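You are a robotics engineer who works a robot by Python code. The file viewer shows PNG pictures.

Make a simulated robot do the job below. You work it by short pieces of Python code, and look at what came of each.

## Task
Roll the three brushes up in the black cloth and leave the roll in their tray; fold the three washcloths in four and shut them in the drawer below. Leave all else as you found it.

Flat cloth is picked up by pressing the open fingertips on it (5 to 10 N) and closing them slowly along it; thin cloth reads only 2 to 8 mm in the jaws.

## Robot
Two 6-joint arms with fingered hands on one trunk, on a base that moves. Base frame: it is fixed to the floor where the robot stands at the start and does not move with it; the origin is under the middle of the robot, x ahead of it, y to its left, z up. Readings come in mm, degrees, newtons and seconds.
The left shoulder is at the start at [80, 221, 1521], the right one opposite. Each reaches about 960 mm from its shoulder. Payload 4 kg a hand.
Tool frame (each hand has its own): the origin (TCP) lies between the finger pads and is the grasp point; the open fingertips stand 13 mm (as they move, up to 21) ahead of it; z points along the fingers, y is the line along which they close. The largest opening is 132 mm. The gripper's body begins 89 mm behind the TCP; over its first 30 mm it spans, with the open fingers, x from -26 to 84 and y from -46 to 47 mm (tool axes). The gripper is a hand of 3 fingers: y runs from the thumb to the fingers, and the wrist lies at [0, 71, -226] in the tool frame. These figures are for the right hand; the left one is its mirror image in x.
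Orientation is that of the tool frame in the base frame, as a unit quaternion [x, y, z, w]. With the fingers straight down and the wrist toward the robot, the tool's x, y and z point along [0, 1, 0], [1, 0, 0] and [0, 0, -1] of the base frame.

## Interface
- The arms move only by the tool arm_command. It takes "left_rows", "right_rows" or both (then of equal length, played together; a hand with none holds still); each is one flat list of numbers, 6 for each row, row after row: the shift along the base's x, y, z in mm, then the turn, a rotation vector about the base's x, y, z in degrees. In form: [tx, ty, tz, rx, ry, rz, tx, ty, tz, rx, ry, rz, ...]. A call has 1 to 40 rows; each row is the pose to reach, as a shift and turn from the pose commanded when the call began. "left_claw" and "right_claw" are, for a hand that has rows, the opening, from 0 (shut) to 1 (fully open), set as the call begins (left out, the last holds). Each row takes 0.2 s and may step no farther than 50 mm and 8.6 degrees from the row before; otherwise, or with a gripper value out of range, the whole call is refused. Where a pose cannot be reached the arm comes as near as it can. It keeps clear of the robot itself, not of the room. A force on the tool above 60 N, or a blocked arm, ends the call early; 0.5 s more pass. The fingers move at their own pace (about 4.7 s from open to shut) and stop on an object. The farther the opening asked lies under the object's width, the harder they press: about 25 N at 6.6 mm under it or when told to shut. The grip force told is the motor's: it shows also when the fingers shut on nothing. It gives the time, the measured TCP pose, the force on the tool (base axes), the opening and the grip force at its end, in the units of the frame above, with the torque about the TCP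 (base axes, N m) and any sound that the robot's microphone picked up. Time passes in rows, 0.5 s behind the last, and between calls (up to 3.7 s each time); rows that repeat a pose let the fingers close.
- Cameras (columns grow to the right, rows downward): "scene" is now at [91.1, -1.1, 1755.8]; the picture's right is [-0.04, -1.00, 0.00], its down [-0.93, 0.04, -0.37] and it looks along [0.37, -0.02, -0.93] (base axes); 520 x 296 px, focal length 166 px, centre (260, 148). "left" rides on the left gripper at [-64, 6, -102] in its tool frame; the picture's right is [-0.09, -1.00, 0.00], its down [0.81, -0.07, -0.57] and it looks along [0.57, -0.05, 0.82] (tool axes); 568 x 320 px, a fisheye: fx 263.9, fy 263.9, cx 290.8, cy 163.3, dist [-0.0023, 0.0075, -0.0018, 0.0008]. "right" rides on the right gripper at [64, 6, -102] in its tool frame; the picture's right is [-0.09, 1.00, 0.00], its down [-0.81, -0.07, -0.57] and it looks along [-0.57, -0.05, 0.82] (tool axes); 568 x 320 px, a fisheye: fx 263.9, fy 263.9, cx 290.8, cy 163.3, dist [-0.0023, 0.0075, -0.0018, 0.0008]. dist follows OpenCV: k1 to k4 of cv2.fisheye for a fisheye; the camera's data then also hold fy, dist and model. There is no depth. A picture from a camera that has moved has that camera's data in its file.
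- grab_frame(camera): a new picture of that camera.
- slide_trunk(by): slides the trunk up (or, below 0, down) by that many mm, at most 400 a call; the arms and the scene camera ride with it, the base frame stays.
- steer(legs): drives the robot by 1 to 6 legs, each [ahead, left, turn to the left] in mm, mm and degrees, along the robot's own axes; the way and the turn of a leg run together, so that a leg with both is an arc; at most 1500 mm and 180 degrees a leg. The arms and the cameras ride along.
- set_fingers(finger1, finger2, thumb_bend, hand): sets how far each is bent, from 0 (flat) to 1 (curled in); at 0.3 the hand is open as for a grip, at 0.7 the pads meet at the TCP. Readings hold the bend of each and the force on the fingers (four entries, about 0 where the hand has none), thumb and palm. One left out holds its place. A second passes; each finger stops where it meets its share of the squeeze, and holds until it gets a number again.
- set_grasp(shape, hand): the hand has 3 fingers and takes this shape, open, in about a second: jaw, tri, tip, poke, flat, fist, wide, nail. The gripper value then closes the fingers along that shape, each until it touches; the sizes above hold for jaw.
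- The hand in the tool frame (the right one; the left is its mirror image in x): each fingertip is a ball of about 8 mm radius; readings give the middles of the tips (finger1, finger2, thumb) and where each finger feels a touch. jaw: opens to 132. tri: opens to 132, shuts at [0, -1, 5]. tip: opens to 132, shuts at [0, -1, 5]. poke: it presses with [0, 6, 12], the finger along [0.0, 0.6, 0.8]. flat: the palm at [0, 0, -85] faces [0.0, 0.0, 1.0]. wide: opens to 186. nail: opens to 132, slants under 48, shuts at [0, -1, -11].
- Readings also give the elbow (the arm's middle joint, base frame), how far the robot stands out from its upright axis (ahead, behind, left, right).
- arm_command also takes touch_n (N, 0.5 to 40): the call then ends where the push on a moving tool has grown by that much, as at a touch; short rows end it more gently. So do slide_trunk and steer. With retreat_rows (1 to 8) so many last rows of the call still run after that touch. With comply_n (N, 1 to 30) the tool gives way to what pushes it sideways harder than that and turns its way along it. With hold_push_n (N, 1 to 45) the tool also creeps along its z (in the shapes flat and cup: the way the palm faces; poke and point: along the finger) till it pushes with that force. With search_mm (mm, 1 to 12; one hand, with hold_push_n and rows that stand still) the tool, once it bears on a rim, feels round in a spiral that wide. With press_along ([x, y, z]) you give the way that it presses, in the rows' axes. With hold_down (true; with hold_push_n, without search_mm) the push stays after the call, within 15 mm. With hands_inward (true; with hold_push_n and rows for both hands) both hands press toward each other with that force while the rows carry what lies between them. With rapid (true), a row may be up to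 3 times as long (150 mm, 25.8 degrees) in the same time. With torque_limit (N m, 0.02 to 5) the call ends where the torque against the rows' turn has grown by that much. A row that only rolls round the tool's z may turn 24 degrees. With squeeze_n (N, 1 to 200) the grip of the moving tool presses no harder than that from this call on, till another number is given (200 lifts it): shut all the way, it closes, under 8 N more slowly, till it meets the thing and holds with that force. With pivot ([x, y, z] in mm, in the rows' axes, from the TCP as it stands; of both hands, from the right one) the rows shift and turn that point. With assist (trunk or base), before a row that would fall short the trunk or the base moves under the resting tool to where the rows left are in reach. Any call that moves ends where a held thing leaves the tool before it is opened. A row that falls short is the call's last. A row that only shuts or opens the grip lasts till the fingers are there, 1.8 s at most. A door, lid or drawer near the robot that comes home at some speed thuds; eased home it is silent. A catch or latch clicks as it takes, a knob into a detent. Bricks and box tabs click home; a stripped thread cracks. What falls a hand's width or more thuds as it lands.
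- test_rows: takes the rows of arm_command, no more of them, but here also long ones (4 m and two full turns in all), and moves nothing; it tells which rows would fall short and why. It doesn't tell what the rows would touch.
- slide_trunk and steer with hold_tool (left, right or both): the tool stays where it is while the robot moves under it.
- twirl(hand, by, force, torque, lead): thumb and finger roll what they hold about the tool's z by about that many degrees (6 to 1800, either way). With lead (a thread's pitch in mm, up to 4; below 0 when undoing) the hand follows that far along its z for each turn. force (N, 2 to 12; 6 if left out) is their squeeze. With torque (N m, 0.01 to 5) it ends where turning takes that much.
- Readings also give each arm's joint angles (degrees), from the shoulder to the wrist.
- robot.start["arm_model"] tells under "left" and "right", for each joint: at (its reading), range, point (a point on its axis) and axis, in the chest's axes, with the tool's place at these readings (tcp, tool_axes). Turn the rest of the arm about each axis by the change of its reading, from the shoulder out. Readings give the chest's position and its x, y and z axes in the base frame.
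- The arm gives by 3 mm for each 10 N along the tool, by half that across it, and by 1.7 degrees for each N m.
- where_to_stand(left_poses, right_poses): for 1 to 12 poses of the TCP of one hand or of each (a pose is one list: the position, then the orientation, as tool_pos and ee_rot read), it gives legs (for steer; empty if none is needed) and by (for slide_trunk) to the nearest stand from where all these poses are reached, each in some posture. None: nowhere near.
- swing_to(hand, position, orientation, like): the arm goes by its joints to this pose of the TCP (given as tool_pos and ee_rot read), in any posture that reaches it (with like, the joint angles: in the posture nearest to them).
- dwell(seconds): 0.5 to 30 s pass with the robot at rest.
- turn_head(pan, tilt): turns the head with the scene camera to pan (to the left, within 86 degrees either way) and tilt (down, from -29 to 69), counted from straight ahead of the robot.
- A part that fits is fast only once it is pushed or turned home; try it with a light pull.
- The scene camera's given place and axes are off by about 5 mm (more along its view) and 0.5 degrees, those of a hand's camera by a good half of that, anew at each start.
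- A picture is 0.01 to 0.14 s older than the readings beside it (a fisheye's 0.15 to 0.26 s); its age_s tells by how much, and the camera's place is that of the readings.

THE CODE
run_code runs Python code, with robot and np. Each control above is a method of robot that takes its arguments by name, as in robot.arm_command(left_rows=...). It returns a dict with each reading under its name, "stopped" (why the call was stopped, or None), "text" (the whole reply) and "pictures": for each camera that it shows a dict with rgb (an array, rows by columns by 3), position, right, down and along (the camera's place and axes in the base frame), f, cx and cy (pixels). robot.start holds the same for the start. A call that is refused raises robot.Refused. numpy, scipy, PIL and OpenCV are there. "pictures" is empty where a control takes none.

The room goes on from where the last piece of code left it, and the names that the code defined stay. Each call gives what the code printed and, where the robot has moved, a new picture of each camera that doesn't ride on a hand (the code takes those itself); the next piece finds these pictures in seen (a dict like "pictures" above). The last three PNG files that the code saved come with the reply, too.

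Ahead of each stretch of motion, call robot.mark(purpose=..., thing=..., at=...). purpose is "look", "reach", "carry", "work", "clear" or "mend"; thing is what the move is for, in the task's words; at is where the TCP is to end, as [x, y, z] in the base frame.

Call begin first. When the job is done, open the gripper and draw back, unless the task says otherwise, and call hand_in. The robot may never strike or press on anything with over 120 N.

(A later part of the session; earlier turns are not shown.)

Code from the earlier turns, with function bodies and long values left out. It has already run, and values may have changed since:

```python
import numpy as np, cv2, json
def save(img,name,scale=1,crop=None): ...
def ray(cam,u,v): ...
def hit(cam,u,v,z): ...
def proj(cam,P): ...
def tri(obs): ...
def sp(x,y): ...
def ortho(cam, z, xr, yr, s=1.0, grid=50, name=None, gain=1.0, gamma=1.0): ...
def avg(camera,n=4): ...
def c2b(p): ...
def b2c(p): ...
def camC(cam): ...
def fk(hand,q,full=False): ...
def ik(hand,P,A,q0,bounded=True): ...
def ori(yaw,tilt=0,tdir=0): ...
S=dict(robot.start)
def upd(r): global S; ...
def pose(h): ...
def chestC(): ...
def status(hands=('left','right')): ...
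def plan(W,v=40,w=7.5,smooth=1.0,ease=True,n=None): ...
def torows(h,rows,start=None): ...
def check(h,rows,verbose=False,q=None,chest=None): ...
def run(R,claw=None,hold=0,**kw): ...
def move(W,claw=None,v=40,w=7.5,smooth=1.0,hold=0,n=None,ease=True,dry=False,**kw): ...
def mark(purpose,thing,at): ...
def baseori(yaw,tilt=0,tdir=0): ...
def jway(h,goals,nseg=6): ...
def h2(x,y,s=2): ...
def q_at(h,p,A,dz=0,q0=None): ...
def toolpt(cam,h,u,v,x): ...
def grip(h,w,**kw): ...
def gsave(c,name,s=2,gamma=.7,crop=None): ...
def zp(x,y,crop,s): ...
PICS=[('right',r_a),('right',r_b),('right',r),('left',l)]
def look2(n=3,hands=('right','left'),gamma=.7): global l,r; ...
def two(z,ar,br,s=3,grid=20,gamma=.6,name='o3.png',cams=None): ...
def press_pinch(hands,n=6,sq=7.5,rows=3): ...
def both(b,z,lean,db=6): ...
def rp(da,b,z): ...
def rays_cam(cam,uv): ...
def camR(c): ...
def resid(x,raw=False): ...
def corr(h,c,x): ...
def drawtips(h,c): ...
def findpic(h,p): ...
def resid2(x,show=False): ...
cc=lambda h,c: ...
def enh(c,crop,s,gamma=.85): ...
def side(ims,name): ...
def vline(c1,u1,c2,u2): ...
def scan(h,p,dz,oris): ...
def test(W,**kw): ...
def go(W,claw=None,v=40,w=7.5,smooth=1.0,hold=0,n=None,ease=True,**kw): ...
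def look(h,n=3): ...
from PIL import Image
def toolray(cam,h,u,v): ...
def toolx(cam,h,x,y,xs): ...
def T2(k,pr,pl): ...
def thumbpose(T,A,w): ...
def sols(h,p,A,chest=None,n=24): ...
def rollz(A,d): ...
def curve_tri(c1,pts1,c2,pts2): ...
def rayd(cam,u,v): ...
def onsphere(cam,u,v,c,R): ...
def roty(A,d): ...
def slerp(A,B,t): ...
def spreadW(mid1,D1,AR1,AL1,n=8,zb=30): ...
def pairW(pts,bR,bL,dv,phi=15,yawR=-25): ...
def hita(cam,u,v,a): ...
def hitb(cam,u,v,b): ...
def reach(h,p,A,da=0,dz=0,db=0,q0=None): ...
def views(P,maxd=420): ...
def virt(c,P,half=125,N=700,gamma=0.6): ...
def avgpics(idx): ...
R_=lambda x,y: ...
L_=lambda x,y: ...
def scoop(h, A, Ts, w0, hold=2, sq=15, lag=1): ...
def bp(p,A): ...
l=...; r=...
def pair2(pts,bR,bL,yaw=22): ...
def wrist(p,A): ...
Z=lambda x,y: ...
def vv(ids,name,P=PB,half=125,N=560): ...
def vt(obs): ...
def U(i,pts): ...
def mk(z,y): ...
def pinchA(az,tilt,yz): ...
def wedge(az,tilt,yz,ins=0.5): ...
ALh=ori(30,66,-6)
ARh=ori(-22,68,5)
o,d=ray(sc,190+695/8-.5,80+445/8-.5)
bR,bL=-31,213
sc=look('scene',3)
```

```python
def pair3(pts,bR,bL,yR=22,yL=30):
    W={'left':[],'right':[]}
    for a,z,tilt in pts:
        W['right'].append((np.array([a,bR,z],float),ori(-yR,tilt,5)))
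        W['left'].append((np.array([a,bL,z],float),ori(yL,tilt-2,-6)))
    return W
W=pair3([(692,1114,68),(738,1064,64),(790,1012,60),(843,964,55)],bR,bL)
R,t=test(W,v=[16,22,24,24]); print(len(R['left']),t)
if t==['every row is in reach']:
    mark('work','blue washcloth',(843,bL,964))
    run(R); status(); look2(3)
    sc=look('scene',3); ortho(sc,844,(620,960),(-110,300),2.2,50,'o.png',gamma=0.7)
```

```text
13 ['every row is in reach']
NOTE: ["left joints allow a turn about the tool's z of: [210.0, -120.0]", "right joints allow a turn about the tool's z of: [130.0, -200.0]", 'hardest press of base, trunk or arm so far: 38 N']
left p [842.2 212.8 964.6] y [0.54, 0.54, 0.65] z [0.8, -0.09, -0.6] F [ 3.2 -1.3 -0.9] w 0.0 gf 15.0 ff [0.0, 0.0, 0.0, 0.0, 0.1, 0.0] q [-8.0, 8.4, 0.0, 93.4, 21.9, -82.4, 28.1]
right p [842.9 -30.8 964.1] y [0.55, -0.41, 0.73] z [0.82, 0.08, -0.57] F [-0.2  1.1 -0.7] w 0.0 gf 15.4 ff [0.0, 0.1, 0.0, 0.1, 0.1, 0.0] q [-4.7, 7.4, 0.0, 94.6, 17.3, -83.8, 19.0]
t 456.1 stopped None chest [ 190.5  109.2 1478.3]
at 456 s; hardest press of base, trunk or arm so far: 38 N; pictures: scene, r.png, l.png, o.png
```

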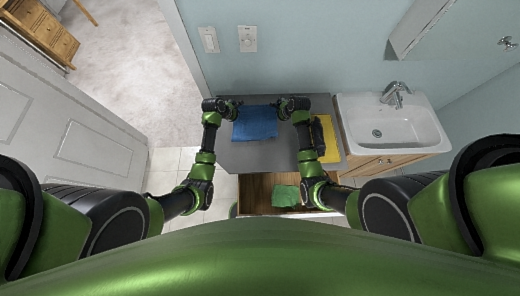

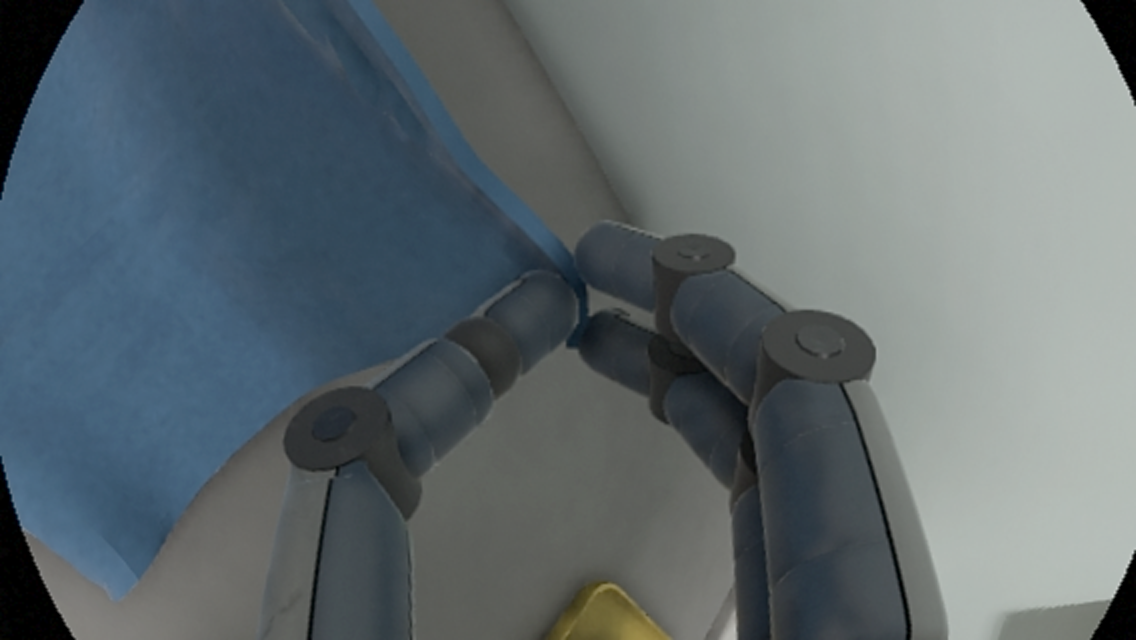

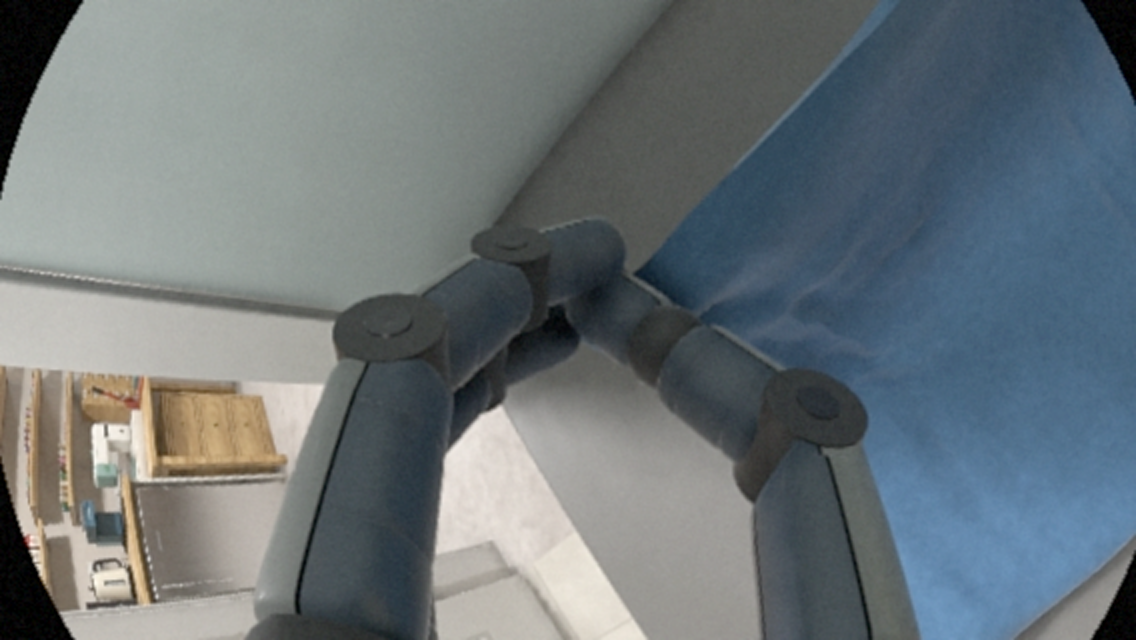

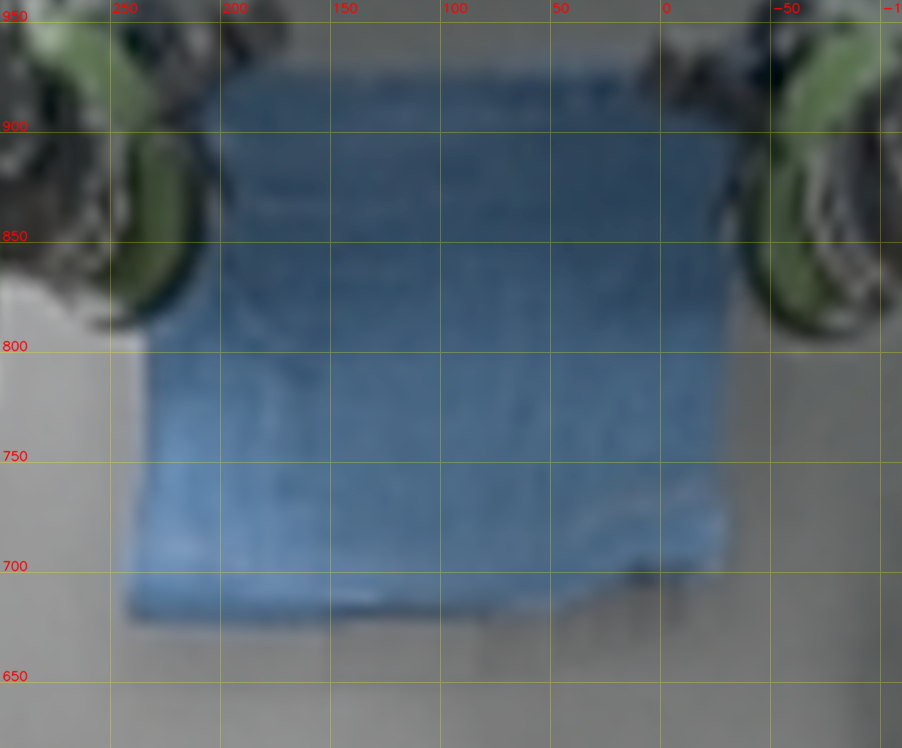

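```python
print('R corner',hit(r,120/2,600/2,844),hit(r,120/2,600/2,855))
for q in [(25,535),(170,525),(270,420)]: print(q,hit(r,q[0]/2,q[1]/2,844))
for q in [(1012,638),(1070,592),(1134,537)]: print('L',q,hit(l,q[0]/2,q[1]/2,844))
a_=ortho(r,844,(640,900),(-70,200),3,50,'a.png',gamma=0.6)
a_=ortho(l,844,(640,900),(-20,270),3,50,'b.png',gamma=0.6)
uv=proj(sc,np.array([697,-28,844.])); print(tri([(r,60,300),(sc,*uv)]))
```

```text
R corner [689.1 -27.8 844. ] [693.8 -25.3 855. ]
(25, 535) [682.3  14.5 844. ]
(170, 525) [727.4 -24.5 844. ]
(270, 420) [785.2 -26.2 844. ]
L (1012, 638) [670.  203.5 844. ]
L (1070, 592) [670.8 174.1 844. ]
L (1134, 537) [670.1 140.8 844. ]
(array([692.8, -26.3, 852.7]), [0.5, 0.5])
at 456 s; hardest press of base, trunk or arm so far: 38 N; pictures: a.png, b.png
```

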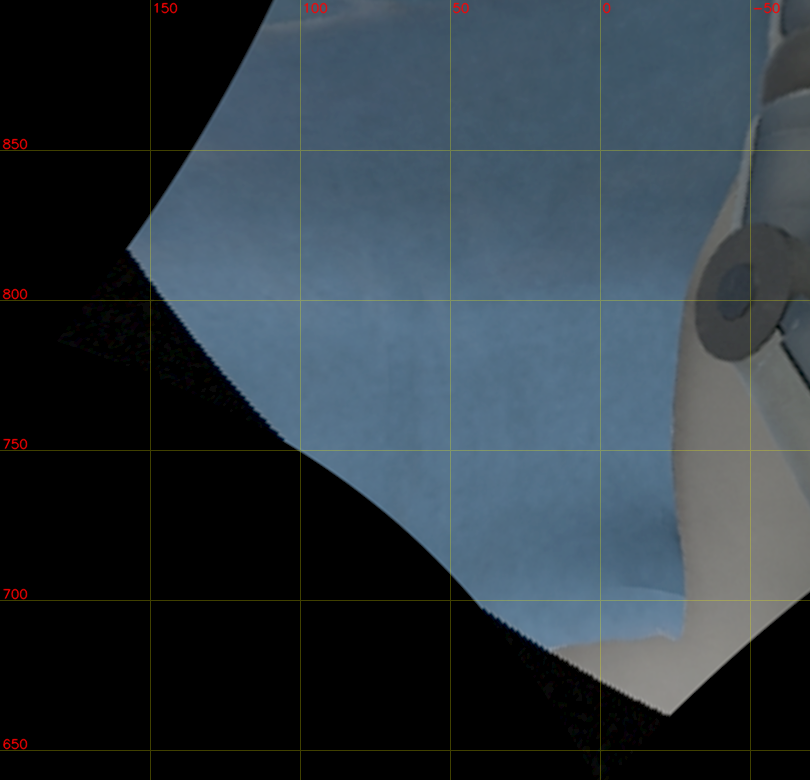

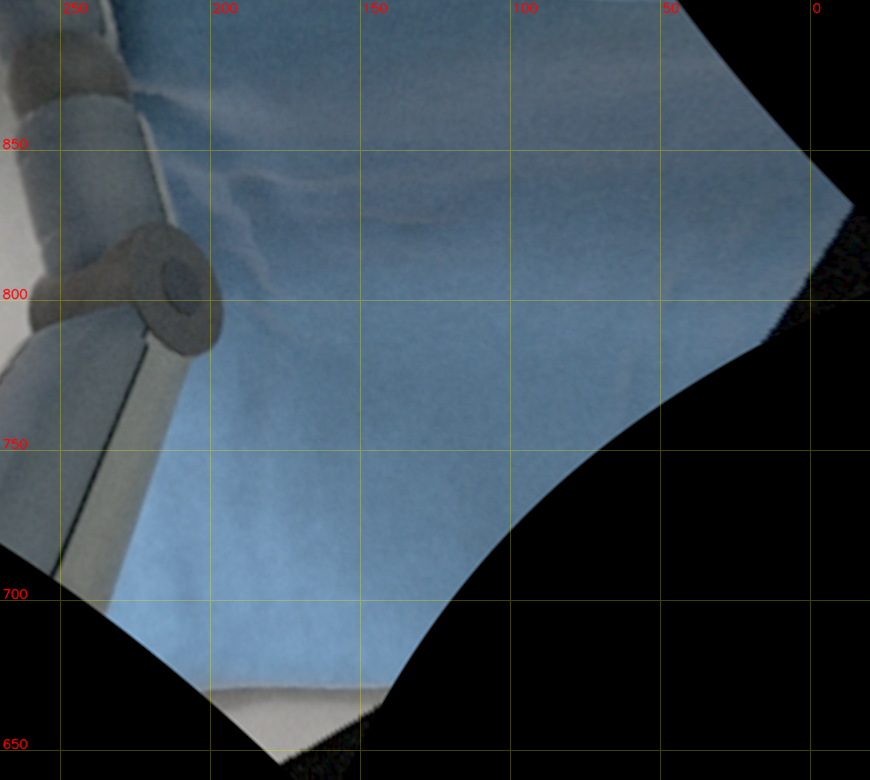

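```python
W={'left':[],'right':[]}
for k,(a,z,tilt) in enumerate([(796,960,53),(744,930,50),(707,895,47),(683,868,45)]):
    f=(k+1)/4
    W['right'].append((np.array([a+2*f,bR+9*f,z],float),ori(-20,tilt,5)))
    W['left'].append((np.array([a-6*f,bL+8*f,z+1*f],float),ori(32,tilt,-6)))
R,t=test(W,v=[22,22,18,13]); print(len(R['left']),t)
if t==['every row is in reach']:
    mark('work','blue washcloth',W['left'][-1][0])
    run(R); status(); look2(3)
    sc=look('scene',3); ortho(sc,848,(620,960),(-110,300),2.2,50,'o.png',gamma=0.7)
```

```text
12 ['every row is in reach']
NOTE: ["left joints allow a turn about the tool's z of: [220.0, -110.0]", "right joints allow a turn about the tool's z of: [120.0, -210.0]", 'hardest press of base, trunk or arm so far: 38 N']
left p [678.  221.  869.4] y [0.62, 0.55, 0.56] z [0.7, -0.07, -0.71] F [ 3.4 -1.   1. ] w 0.0 gf 15.4 ff [0.0, 0.1, 0.1, 0.1, 0.1, 0.0] q [-10.4, -12.3, 0.0, 102.8, 22.7, -78.3, 30.7]
right p [685.1 -22.1 868.1] y [0.67, -0.37, 0.64] z [0.71, 0.06, -0.71] F [-0.1  0.9 -0.9] w 0.0 gf 14.8 ff [0.1, 0.1, 0.1, 0.0, 0.0, 0.1] q [-9.4, -11.0, 0.0, 102.4, 15.1, -82.4, 22.4]
t 459.0 stopped None chest [ 189.2  109.2 1478.3]
at 459 s; hardest press of base, trunk or arm so far: 38 N; pictures: scene, r.png, l.png, o.png
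```

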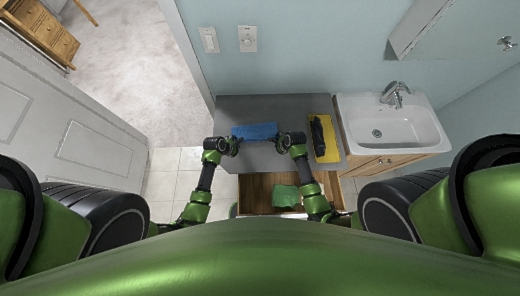

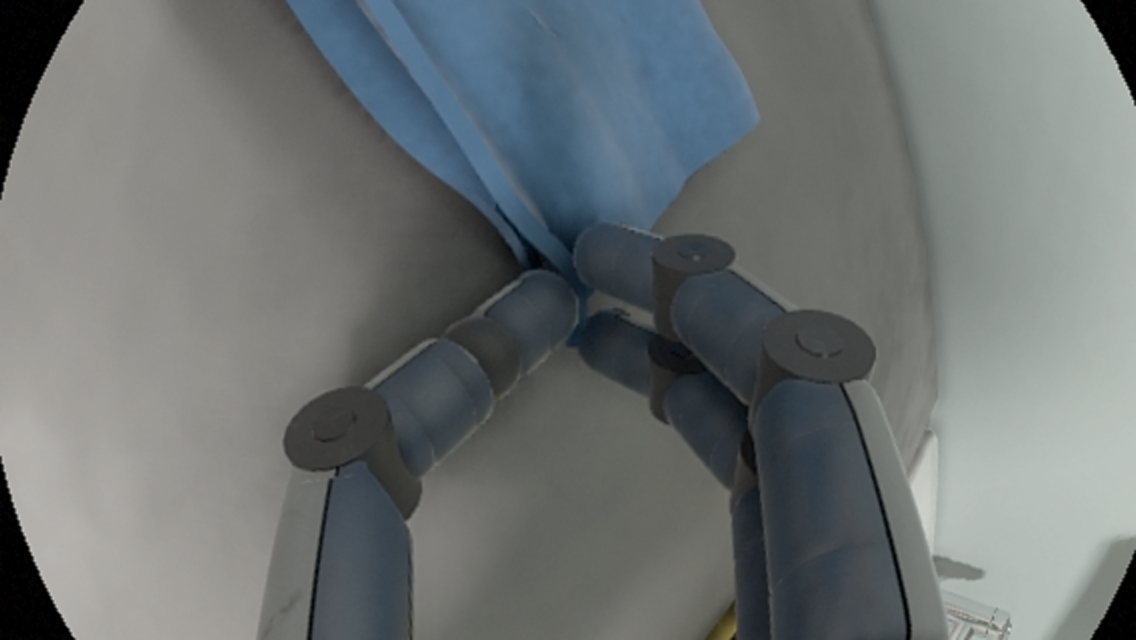

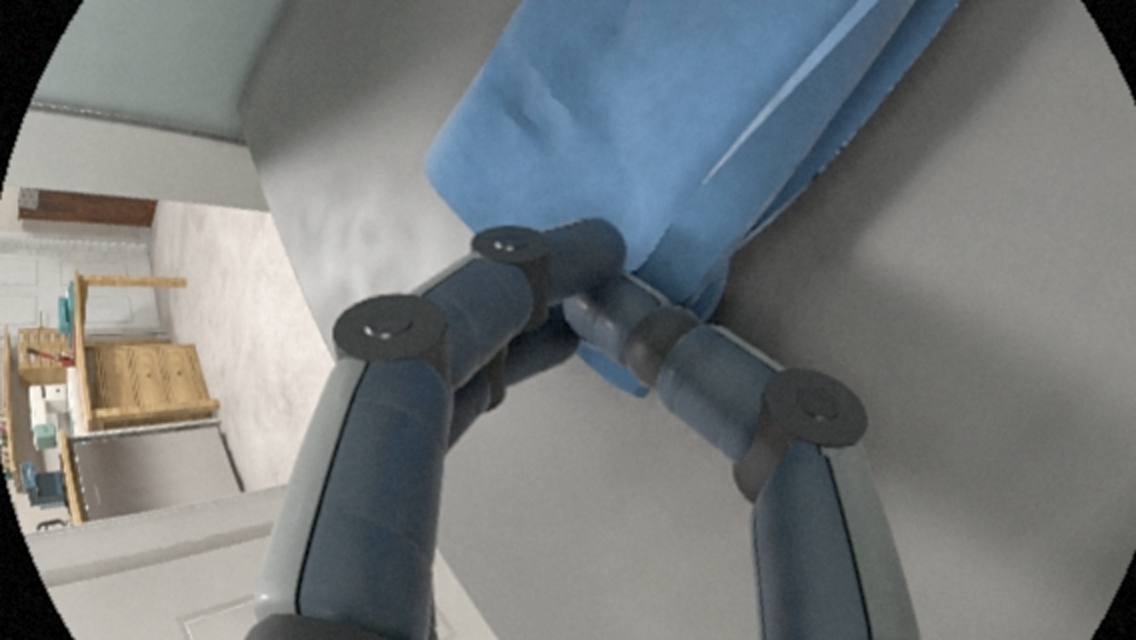

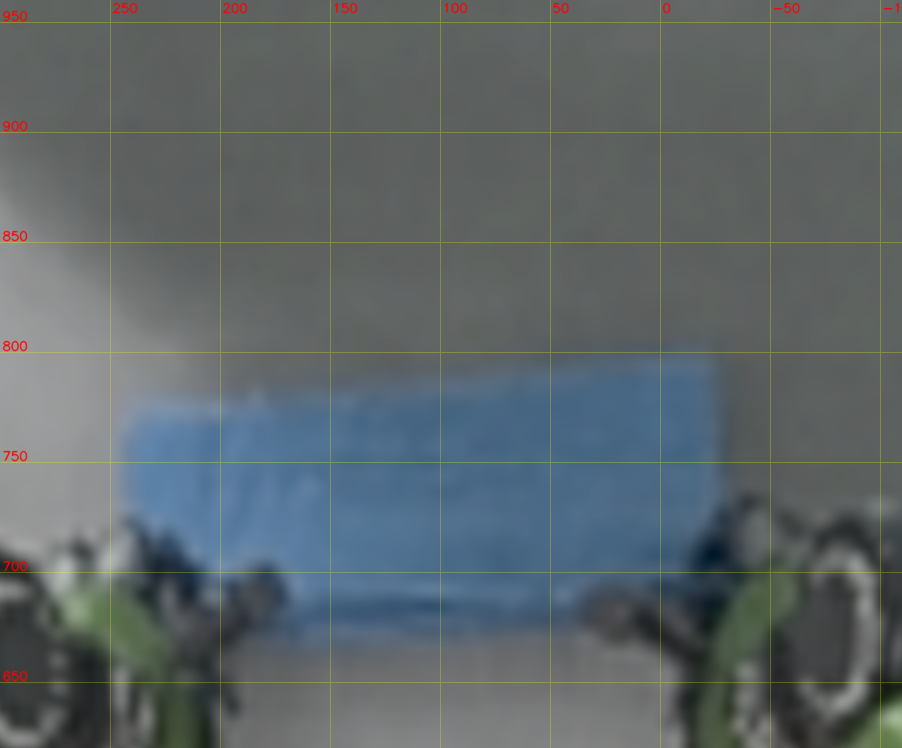

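```python
print('far L',hit(l,428/2,175/2,850),'near L',hit(l,645/2,395/2,844),'bulge',hit(l,727/2,280/2,853))
print('far R',hit(r,758/2,120/2,850))
for q in [(290,0),(400,150),(470,200),(528,265)]: print('R bottom edge',hit(r,q[0]/2,q[1]/2,844))
for q in [(370,0),(470,160),(545,240)]: print('R held edge',hit(r,q[0]/2,q[1]/2,866))
for q in [(955,0),(860,125),(750,240)]: print('L bottom edge',hit(l,q[0]/2,q[1]/2,844))
for q in [(915,0),(830,135),(740,240)]: print('L band low',hit(l,q[0]/2,q[1]/2,852))
for q in [(865,0),(780,95),(700,185)]: print('L held edge',hit(l,q[0]/2,q[1]/2,866))
g=PICS[166][1]; print('green: hand',g['pose'][0],'far L',hit(g,1323-1136,88,850))
side([enh(l,(190,0,500,220),3,0.8),enh(PICS[166][1],(160,0,470,220),3,0.6)],'a.png')
side([enh(r,(120,0,430,220),3,0.8),enh(PICS[165][1],(120,0,430,220),3,0.6)],'b.png')
ortho(PICS[167][1],849,(620,840),(-160,180),2.5,50,'c.png',gamma=0.6)
```

```text
far L [766.9 245.5 850. ] near L [658.8 236.  844. ] bulge [663.6 196.7 853. ]
far R [806.5 -24.9 850. ]
R bottom edge [675.5  74.2 844. ]
R bottom edge [679.7  28.6 844. ]
R bottom edge [688.3   8.7 844. ]
R bottom edge [692.8 -14.6 844. ]
R held edge [681.9  58.8 866. ]
R held edge [682.9  19.6 866. ]
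R held edge [688.7  -4.2 866. ]
L bottom edge [672.   97.4 844. ]
L bottom edge [668.5 144.9 844. ]
L bottom edge [668.7 186.5 844. ]
L band low [677.3 109.8 852. ]
L band low [670.1 153.9 852. ]
L band low [668.4 187.8 852. ]
L held edge [681.1 125.3 866. ]
L held edge [680.5 157.  866. ]
L held edge [679.9 184.3 866. ]
green: hand [668.8 122.6 869.1] far L [803.6 158.8 850. ]
at 459 s; hardest press of base, trunk or arm so far: 38 N; pictures: a.png, b.png, c.png
```

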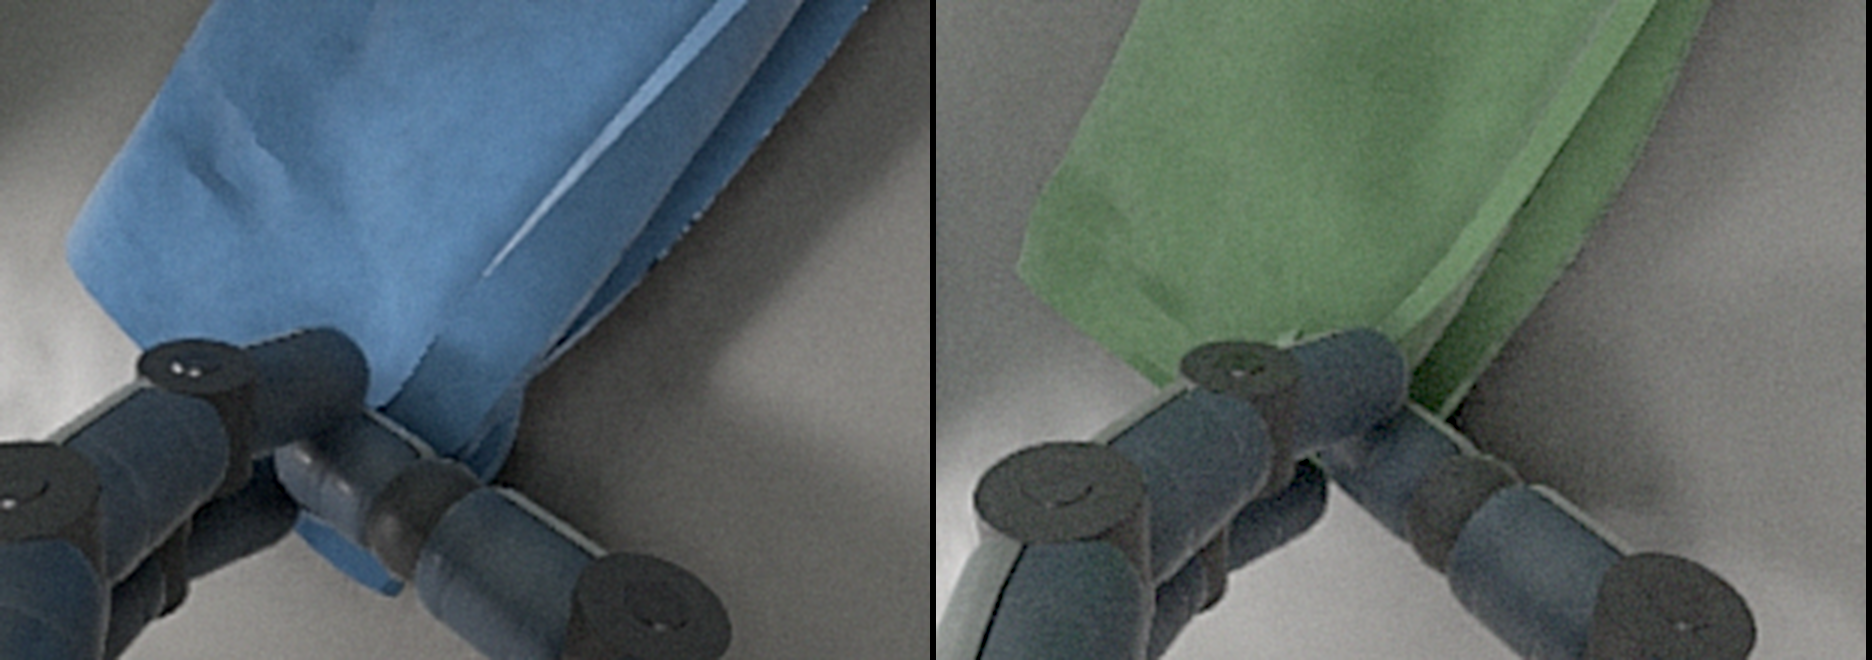

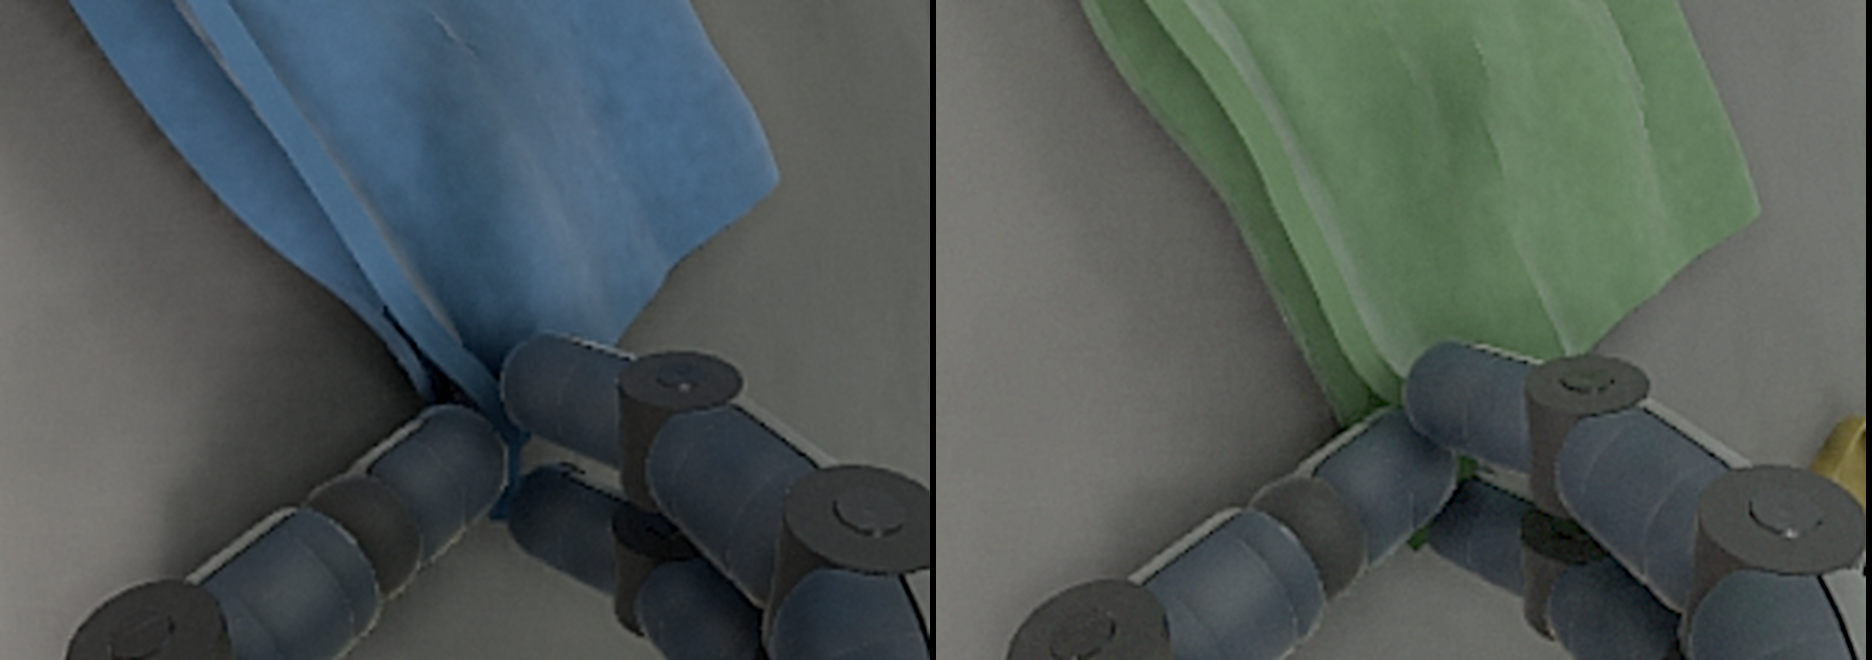

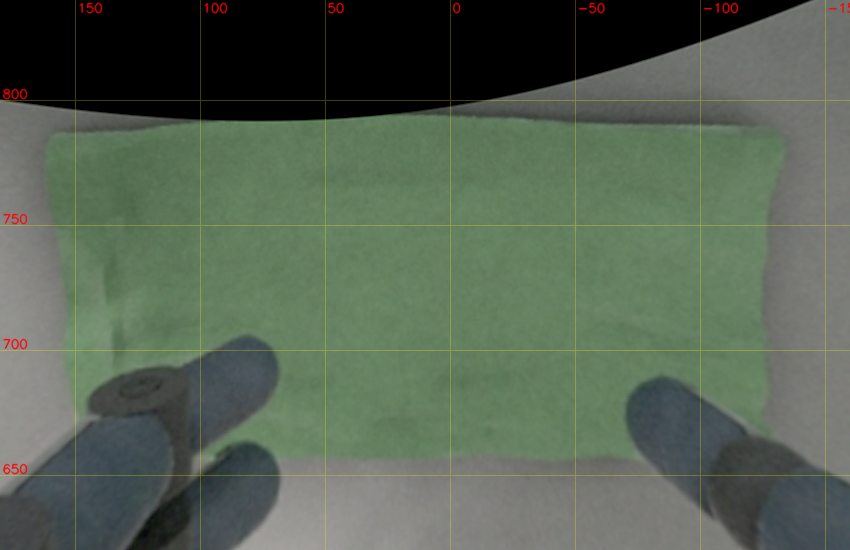

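```python
for nm,(x,y) in {'L':(327,475),'R':(695,447)}.items():
    o,d=ray(sc,190+x/8-.5,80+y/8-.5)
    print(nm,[np.round(o+d*(a-o[0])/d[0]) for a in (670,680,690)])
ids=[i for i in range(len(PICS)-10,len(PICS))]
print([(i,PICS[i][0],np.round(PICS[i][1]['pose'][0]).tolist()) for i in ids])
rh=PICS[len(PICS)-6][1]; lh=PICS[len(PICS)-5][1]
o,d=ray(sc,190+327/8-.5,80+475/8-.5)
for a in (660,670,680,690,700):
    P=o+d*(a-o[0])/d[0]; print(a,np.round(P),np.round(proj(rh,P)*2),np.round(proj(lh,P)*2))
side([enh(rh,(0,0,200,220),3,0.6),enh(lh,(340,60,560,280),3,0.6)],'a.png')
```

```text
L [array([670., 237., 892.]), array([680., 240., 871.]), array([690., 244., 850.])]
R [array([670., -12., 917.]), array([680., -15., 897.]), array([690., -18., 876.])]
[(190, 'right', [690.0, -21.0, 1149.0]), (191, 'left', [690.0, 205.0, 1149.0]), (192, 'right', [689.0, -31.0, 1146.0]), (193, 'left', [690.0, 213.0, 1146.0]), (194, 'right', [689.0, -31.0, 1146.0]), (195, 'left', [690.0, 213.0, 1146.0]), (196, 'right', [843.0, -31.0, 964.0]), (197, 'left', [842.0, 213.0, 965.0]), (198, 'right', [685.0, -22.0, 868.0]), (199, 'left', [678.0, 221.0, 869.0])]
660 [660. 233. 913.] [-26.  68.] [857. 482.]
670 [670. 237. 892.] [-11.  76.] [852. 473.]
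680 [680. 240. 871.] [ 2. 83.] [848. 466.]
690 [690. 244. 850.] [14. 90.] [843. 459.]
700 [700. 248. 829.] [24. 95.] [840. 453.]
at 459 s; hardest press of base, trunk or arm so far: 38 N; pictures: a.png
```

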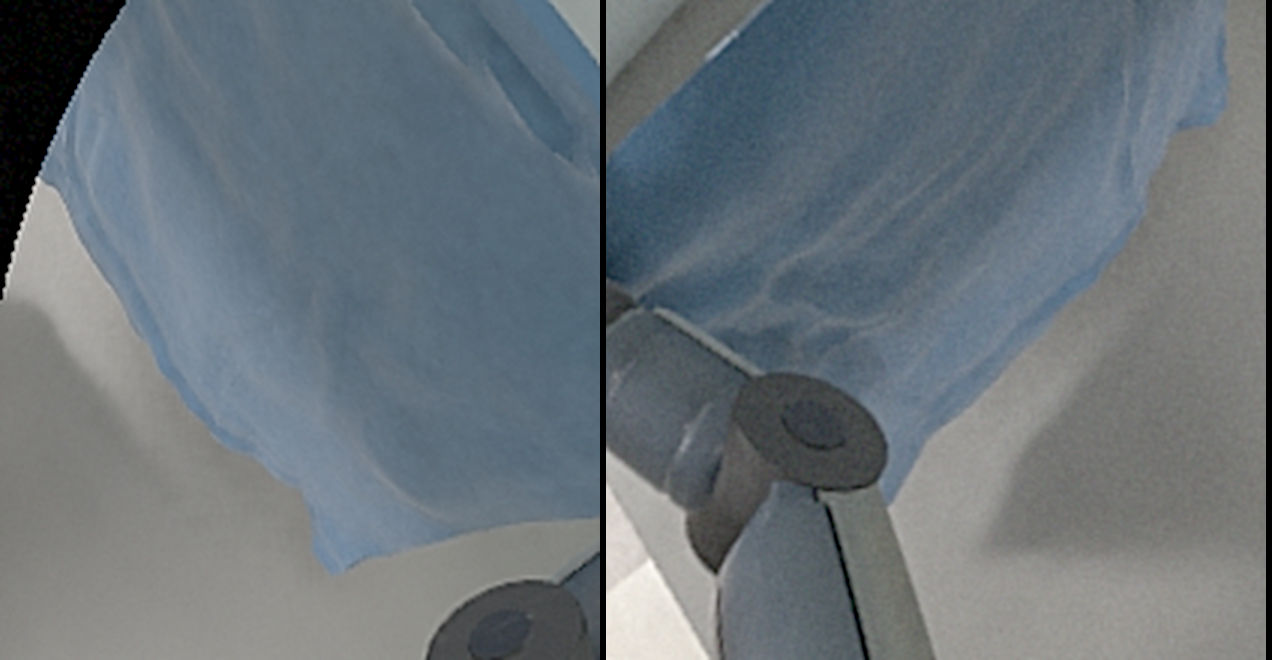

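```python
def arc(pts,bR=-23,bL=221,dR=16):
    W={'left':[],'right':[]}
    for a,z,tilt in pts:
        W['right'].append((np.array([a+dR,bR,z],float),ori(-20,tilt,5)))
        W['left'].append((np.array([a,bL,z],float),ori(32,tilt,-6)))
    return W
W=arc([(700,925,49),(770,975,53),(830,978,55),(882,958,55)])
R,t=test(W,v=[22,28,28,22]); print(len(R['left']),t)
if t==['every row is in reach']:
    mark('mend','blue washcloth',W['left'][-1][0])
    run(R); status(); look2(3)
    sc=look('scene',3); ortho(sc,844,(620,960),(-110,300),2.2,50,'o.png',gamma=0.7)
```

```text
12 ['every row is in reach']
NOTE: ["left joints allow a turn about the tool's z of: [210.0, -120.0]", "right joints allow a turn about the tool's z of: [130.0, -200.0]", 'hardest press of base, trunk or arm so far: 38 N']
left p [881.7 221.3 957. ] y [0.52, 0.56, 0.65] z [0.81, -0.09, -0.58] F [ 3.4 -2.3 -1.1] w 0.0 gf 14.4 ff [0.0, 0.0, 0.1, 0.0, 0.0, 0.0] q [-6.1, 13.3, 0.0, 85.0, 23.9, -78.0, 25.3]
right p [897.7 -22.9 958.1] y [0.56, -0.37, 0.74] z [0.81, 0.07, -0.58] F [-0.4  1.7 -1.3] w 0.0 gf 14.5 ff [0.0, 0.0, 0.0, 0.1, 0.0, 0.0] q [-5.5, 16.2, 0.0, 82.4, 15.6, -81.1, 17.7]
t 462.0 stopped None chest [ 191.6  109.3 1478.2]
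at 462 s; hardest press of base, trunk or arm so far: 38 N; pictures: scene, r.png, l.png, o.png
```

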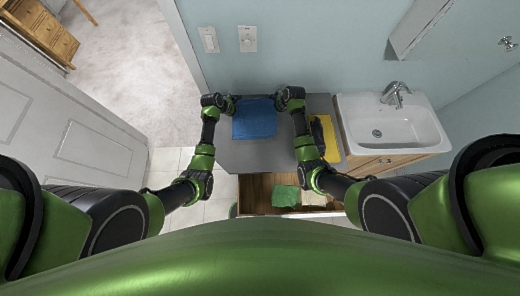

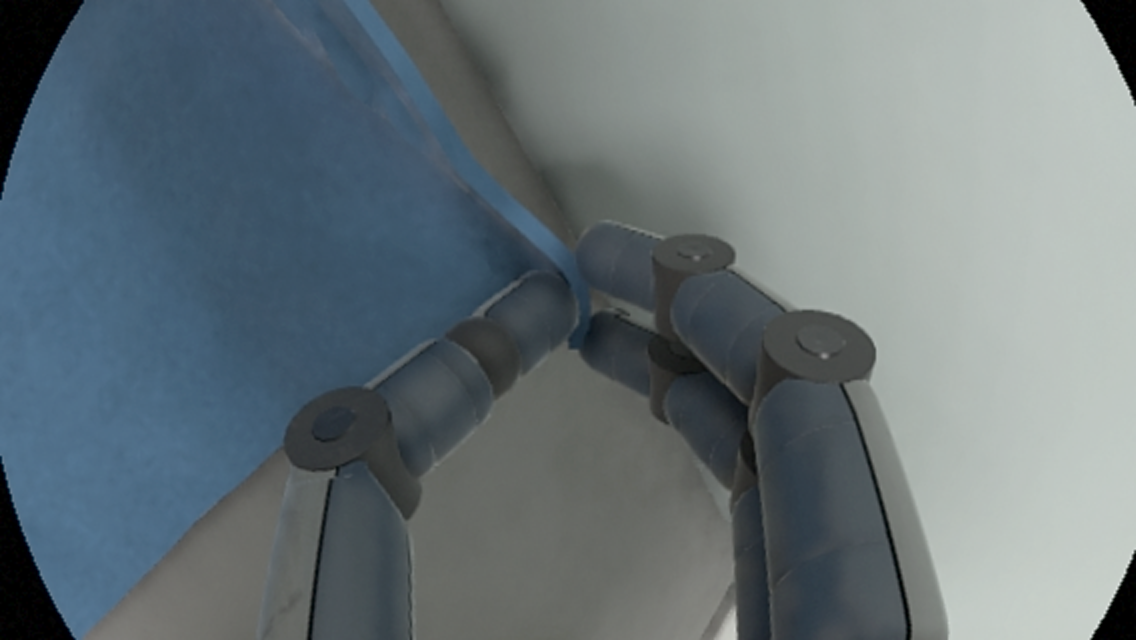

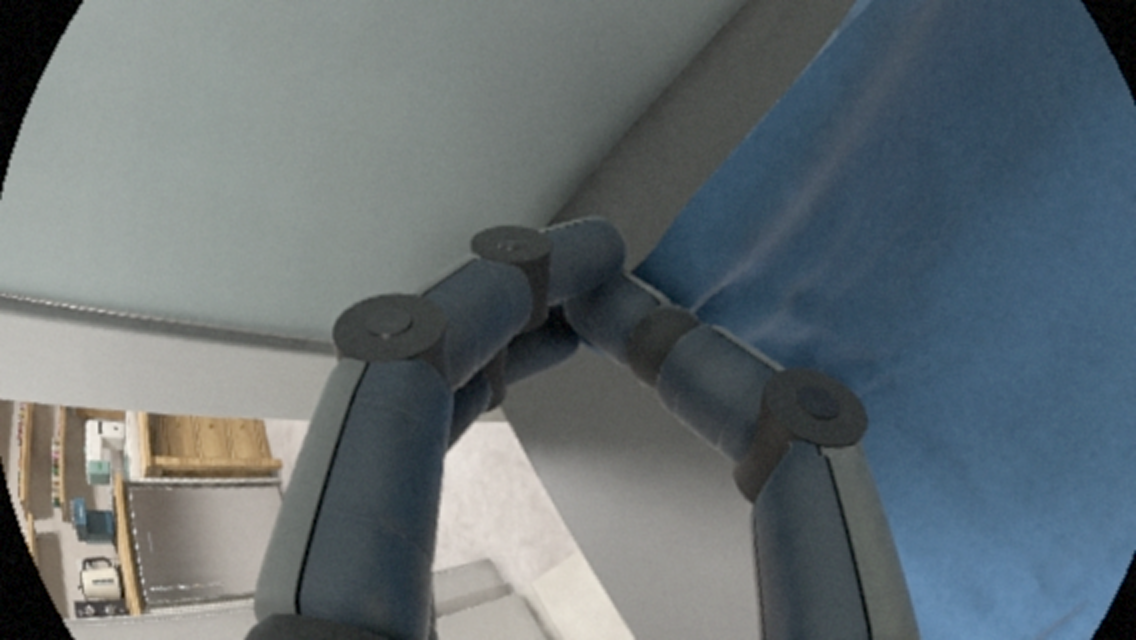

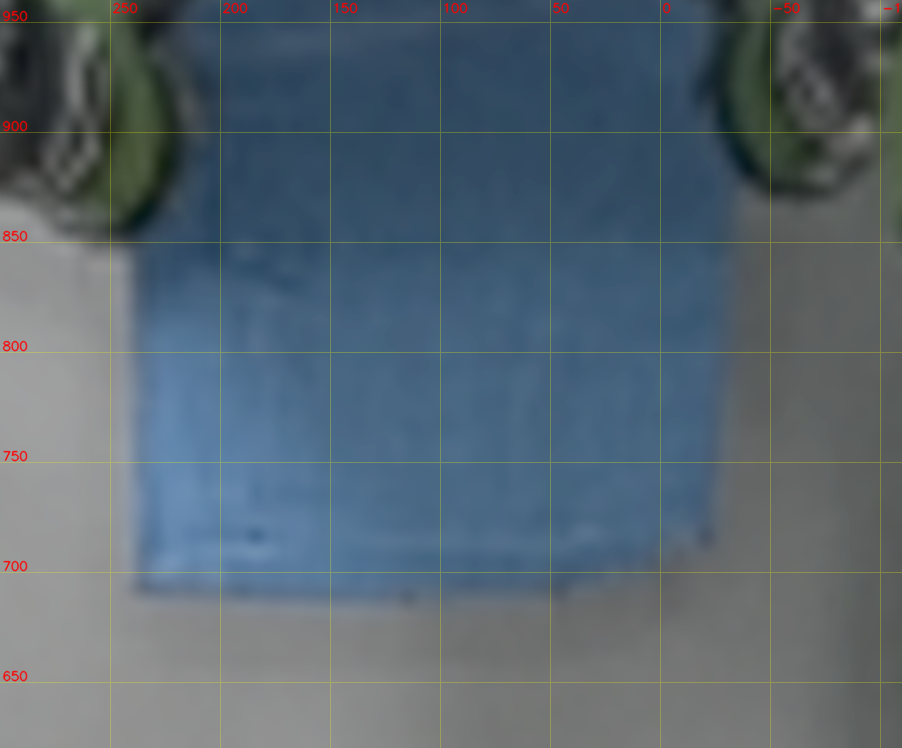

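```python
W=arc([(845,974,55),(807,979,54),(742,960,51),(700,918,48),(686,885,46),(685,869,45)],bR=-20,bL=223,dR=15)
R,t=test(W,v=[20,20,20,18,14,10],smooth=0.7); print(len(R['left']),t)
if t==['every row is in reach']:
    mark('work','blue washcloth',W['left'][-1][0])
    run(R); status(); look2(3)
    sc=look('scene',3); ortho(sc,848,(620,960),(-110,300),2.2,50,'o.png',gamma=0.7)
```

```text
16 ['every row is in reach']
NOTE: ["left joints allow a turn about the tool's z of: [220.0, -110.0]", "right joints allow a turn about the tool's z of: [120.0, -210.0]", 'hardest press of base, trunk or arm so far: 38 N']
left p [684.6 223.  869. ] y [0.62, 0.56, 0.56] z [0.7, -0.07, -0.71] F [ 2.8 -1.7 -0.4] w 0.0 gf 14.7 ff [0.0, 0.0, 0.1, 0.1, 0.1, 0.0] q [-10.0, -11.5, 0.0, 102.0, 22.7, -78.1, 30.5]
right p [700.3 -19.9 868.6] y [0.67, -0.36, 0.64] z [0.71, 0.07, -0.7] F [-0.3  1.3 -0.4] w 0.0 gf 15.1 ff [0.0, 0.0, 0.0, 0.0, 0.0, 0.1] q [-9.0, -8.8, 0.0, 100.4, 15.5, -82.6, 21.5]
t 465.8 stopped None chest [ 189.5  109.2 1478.3]
at 466 s; hardest press of base, trunk or arm so far: 38 N; pictures: scene, r.png, l.png, o.png
```

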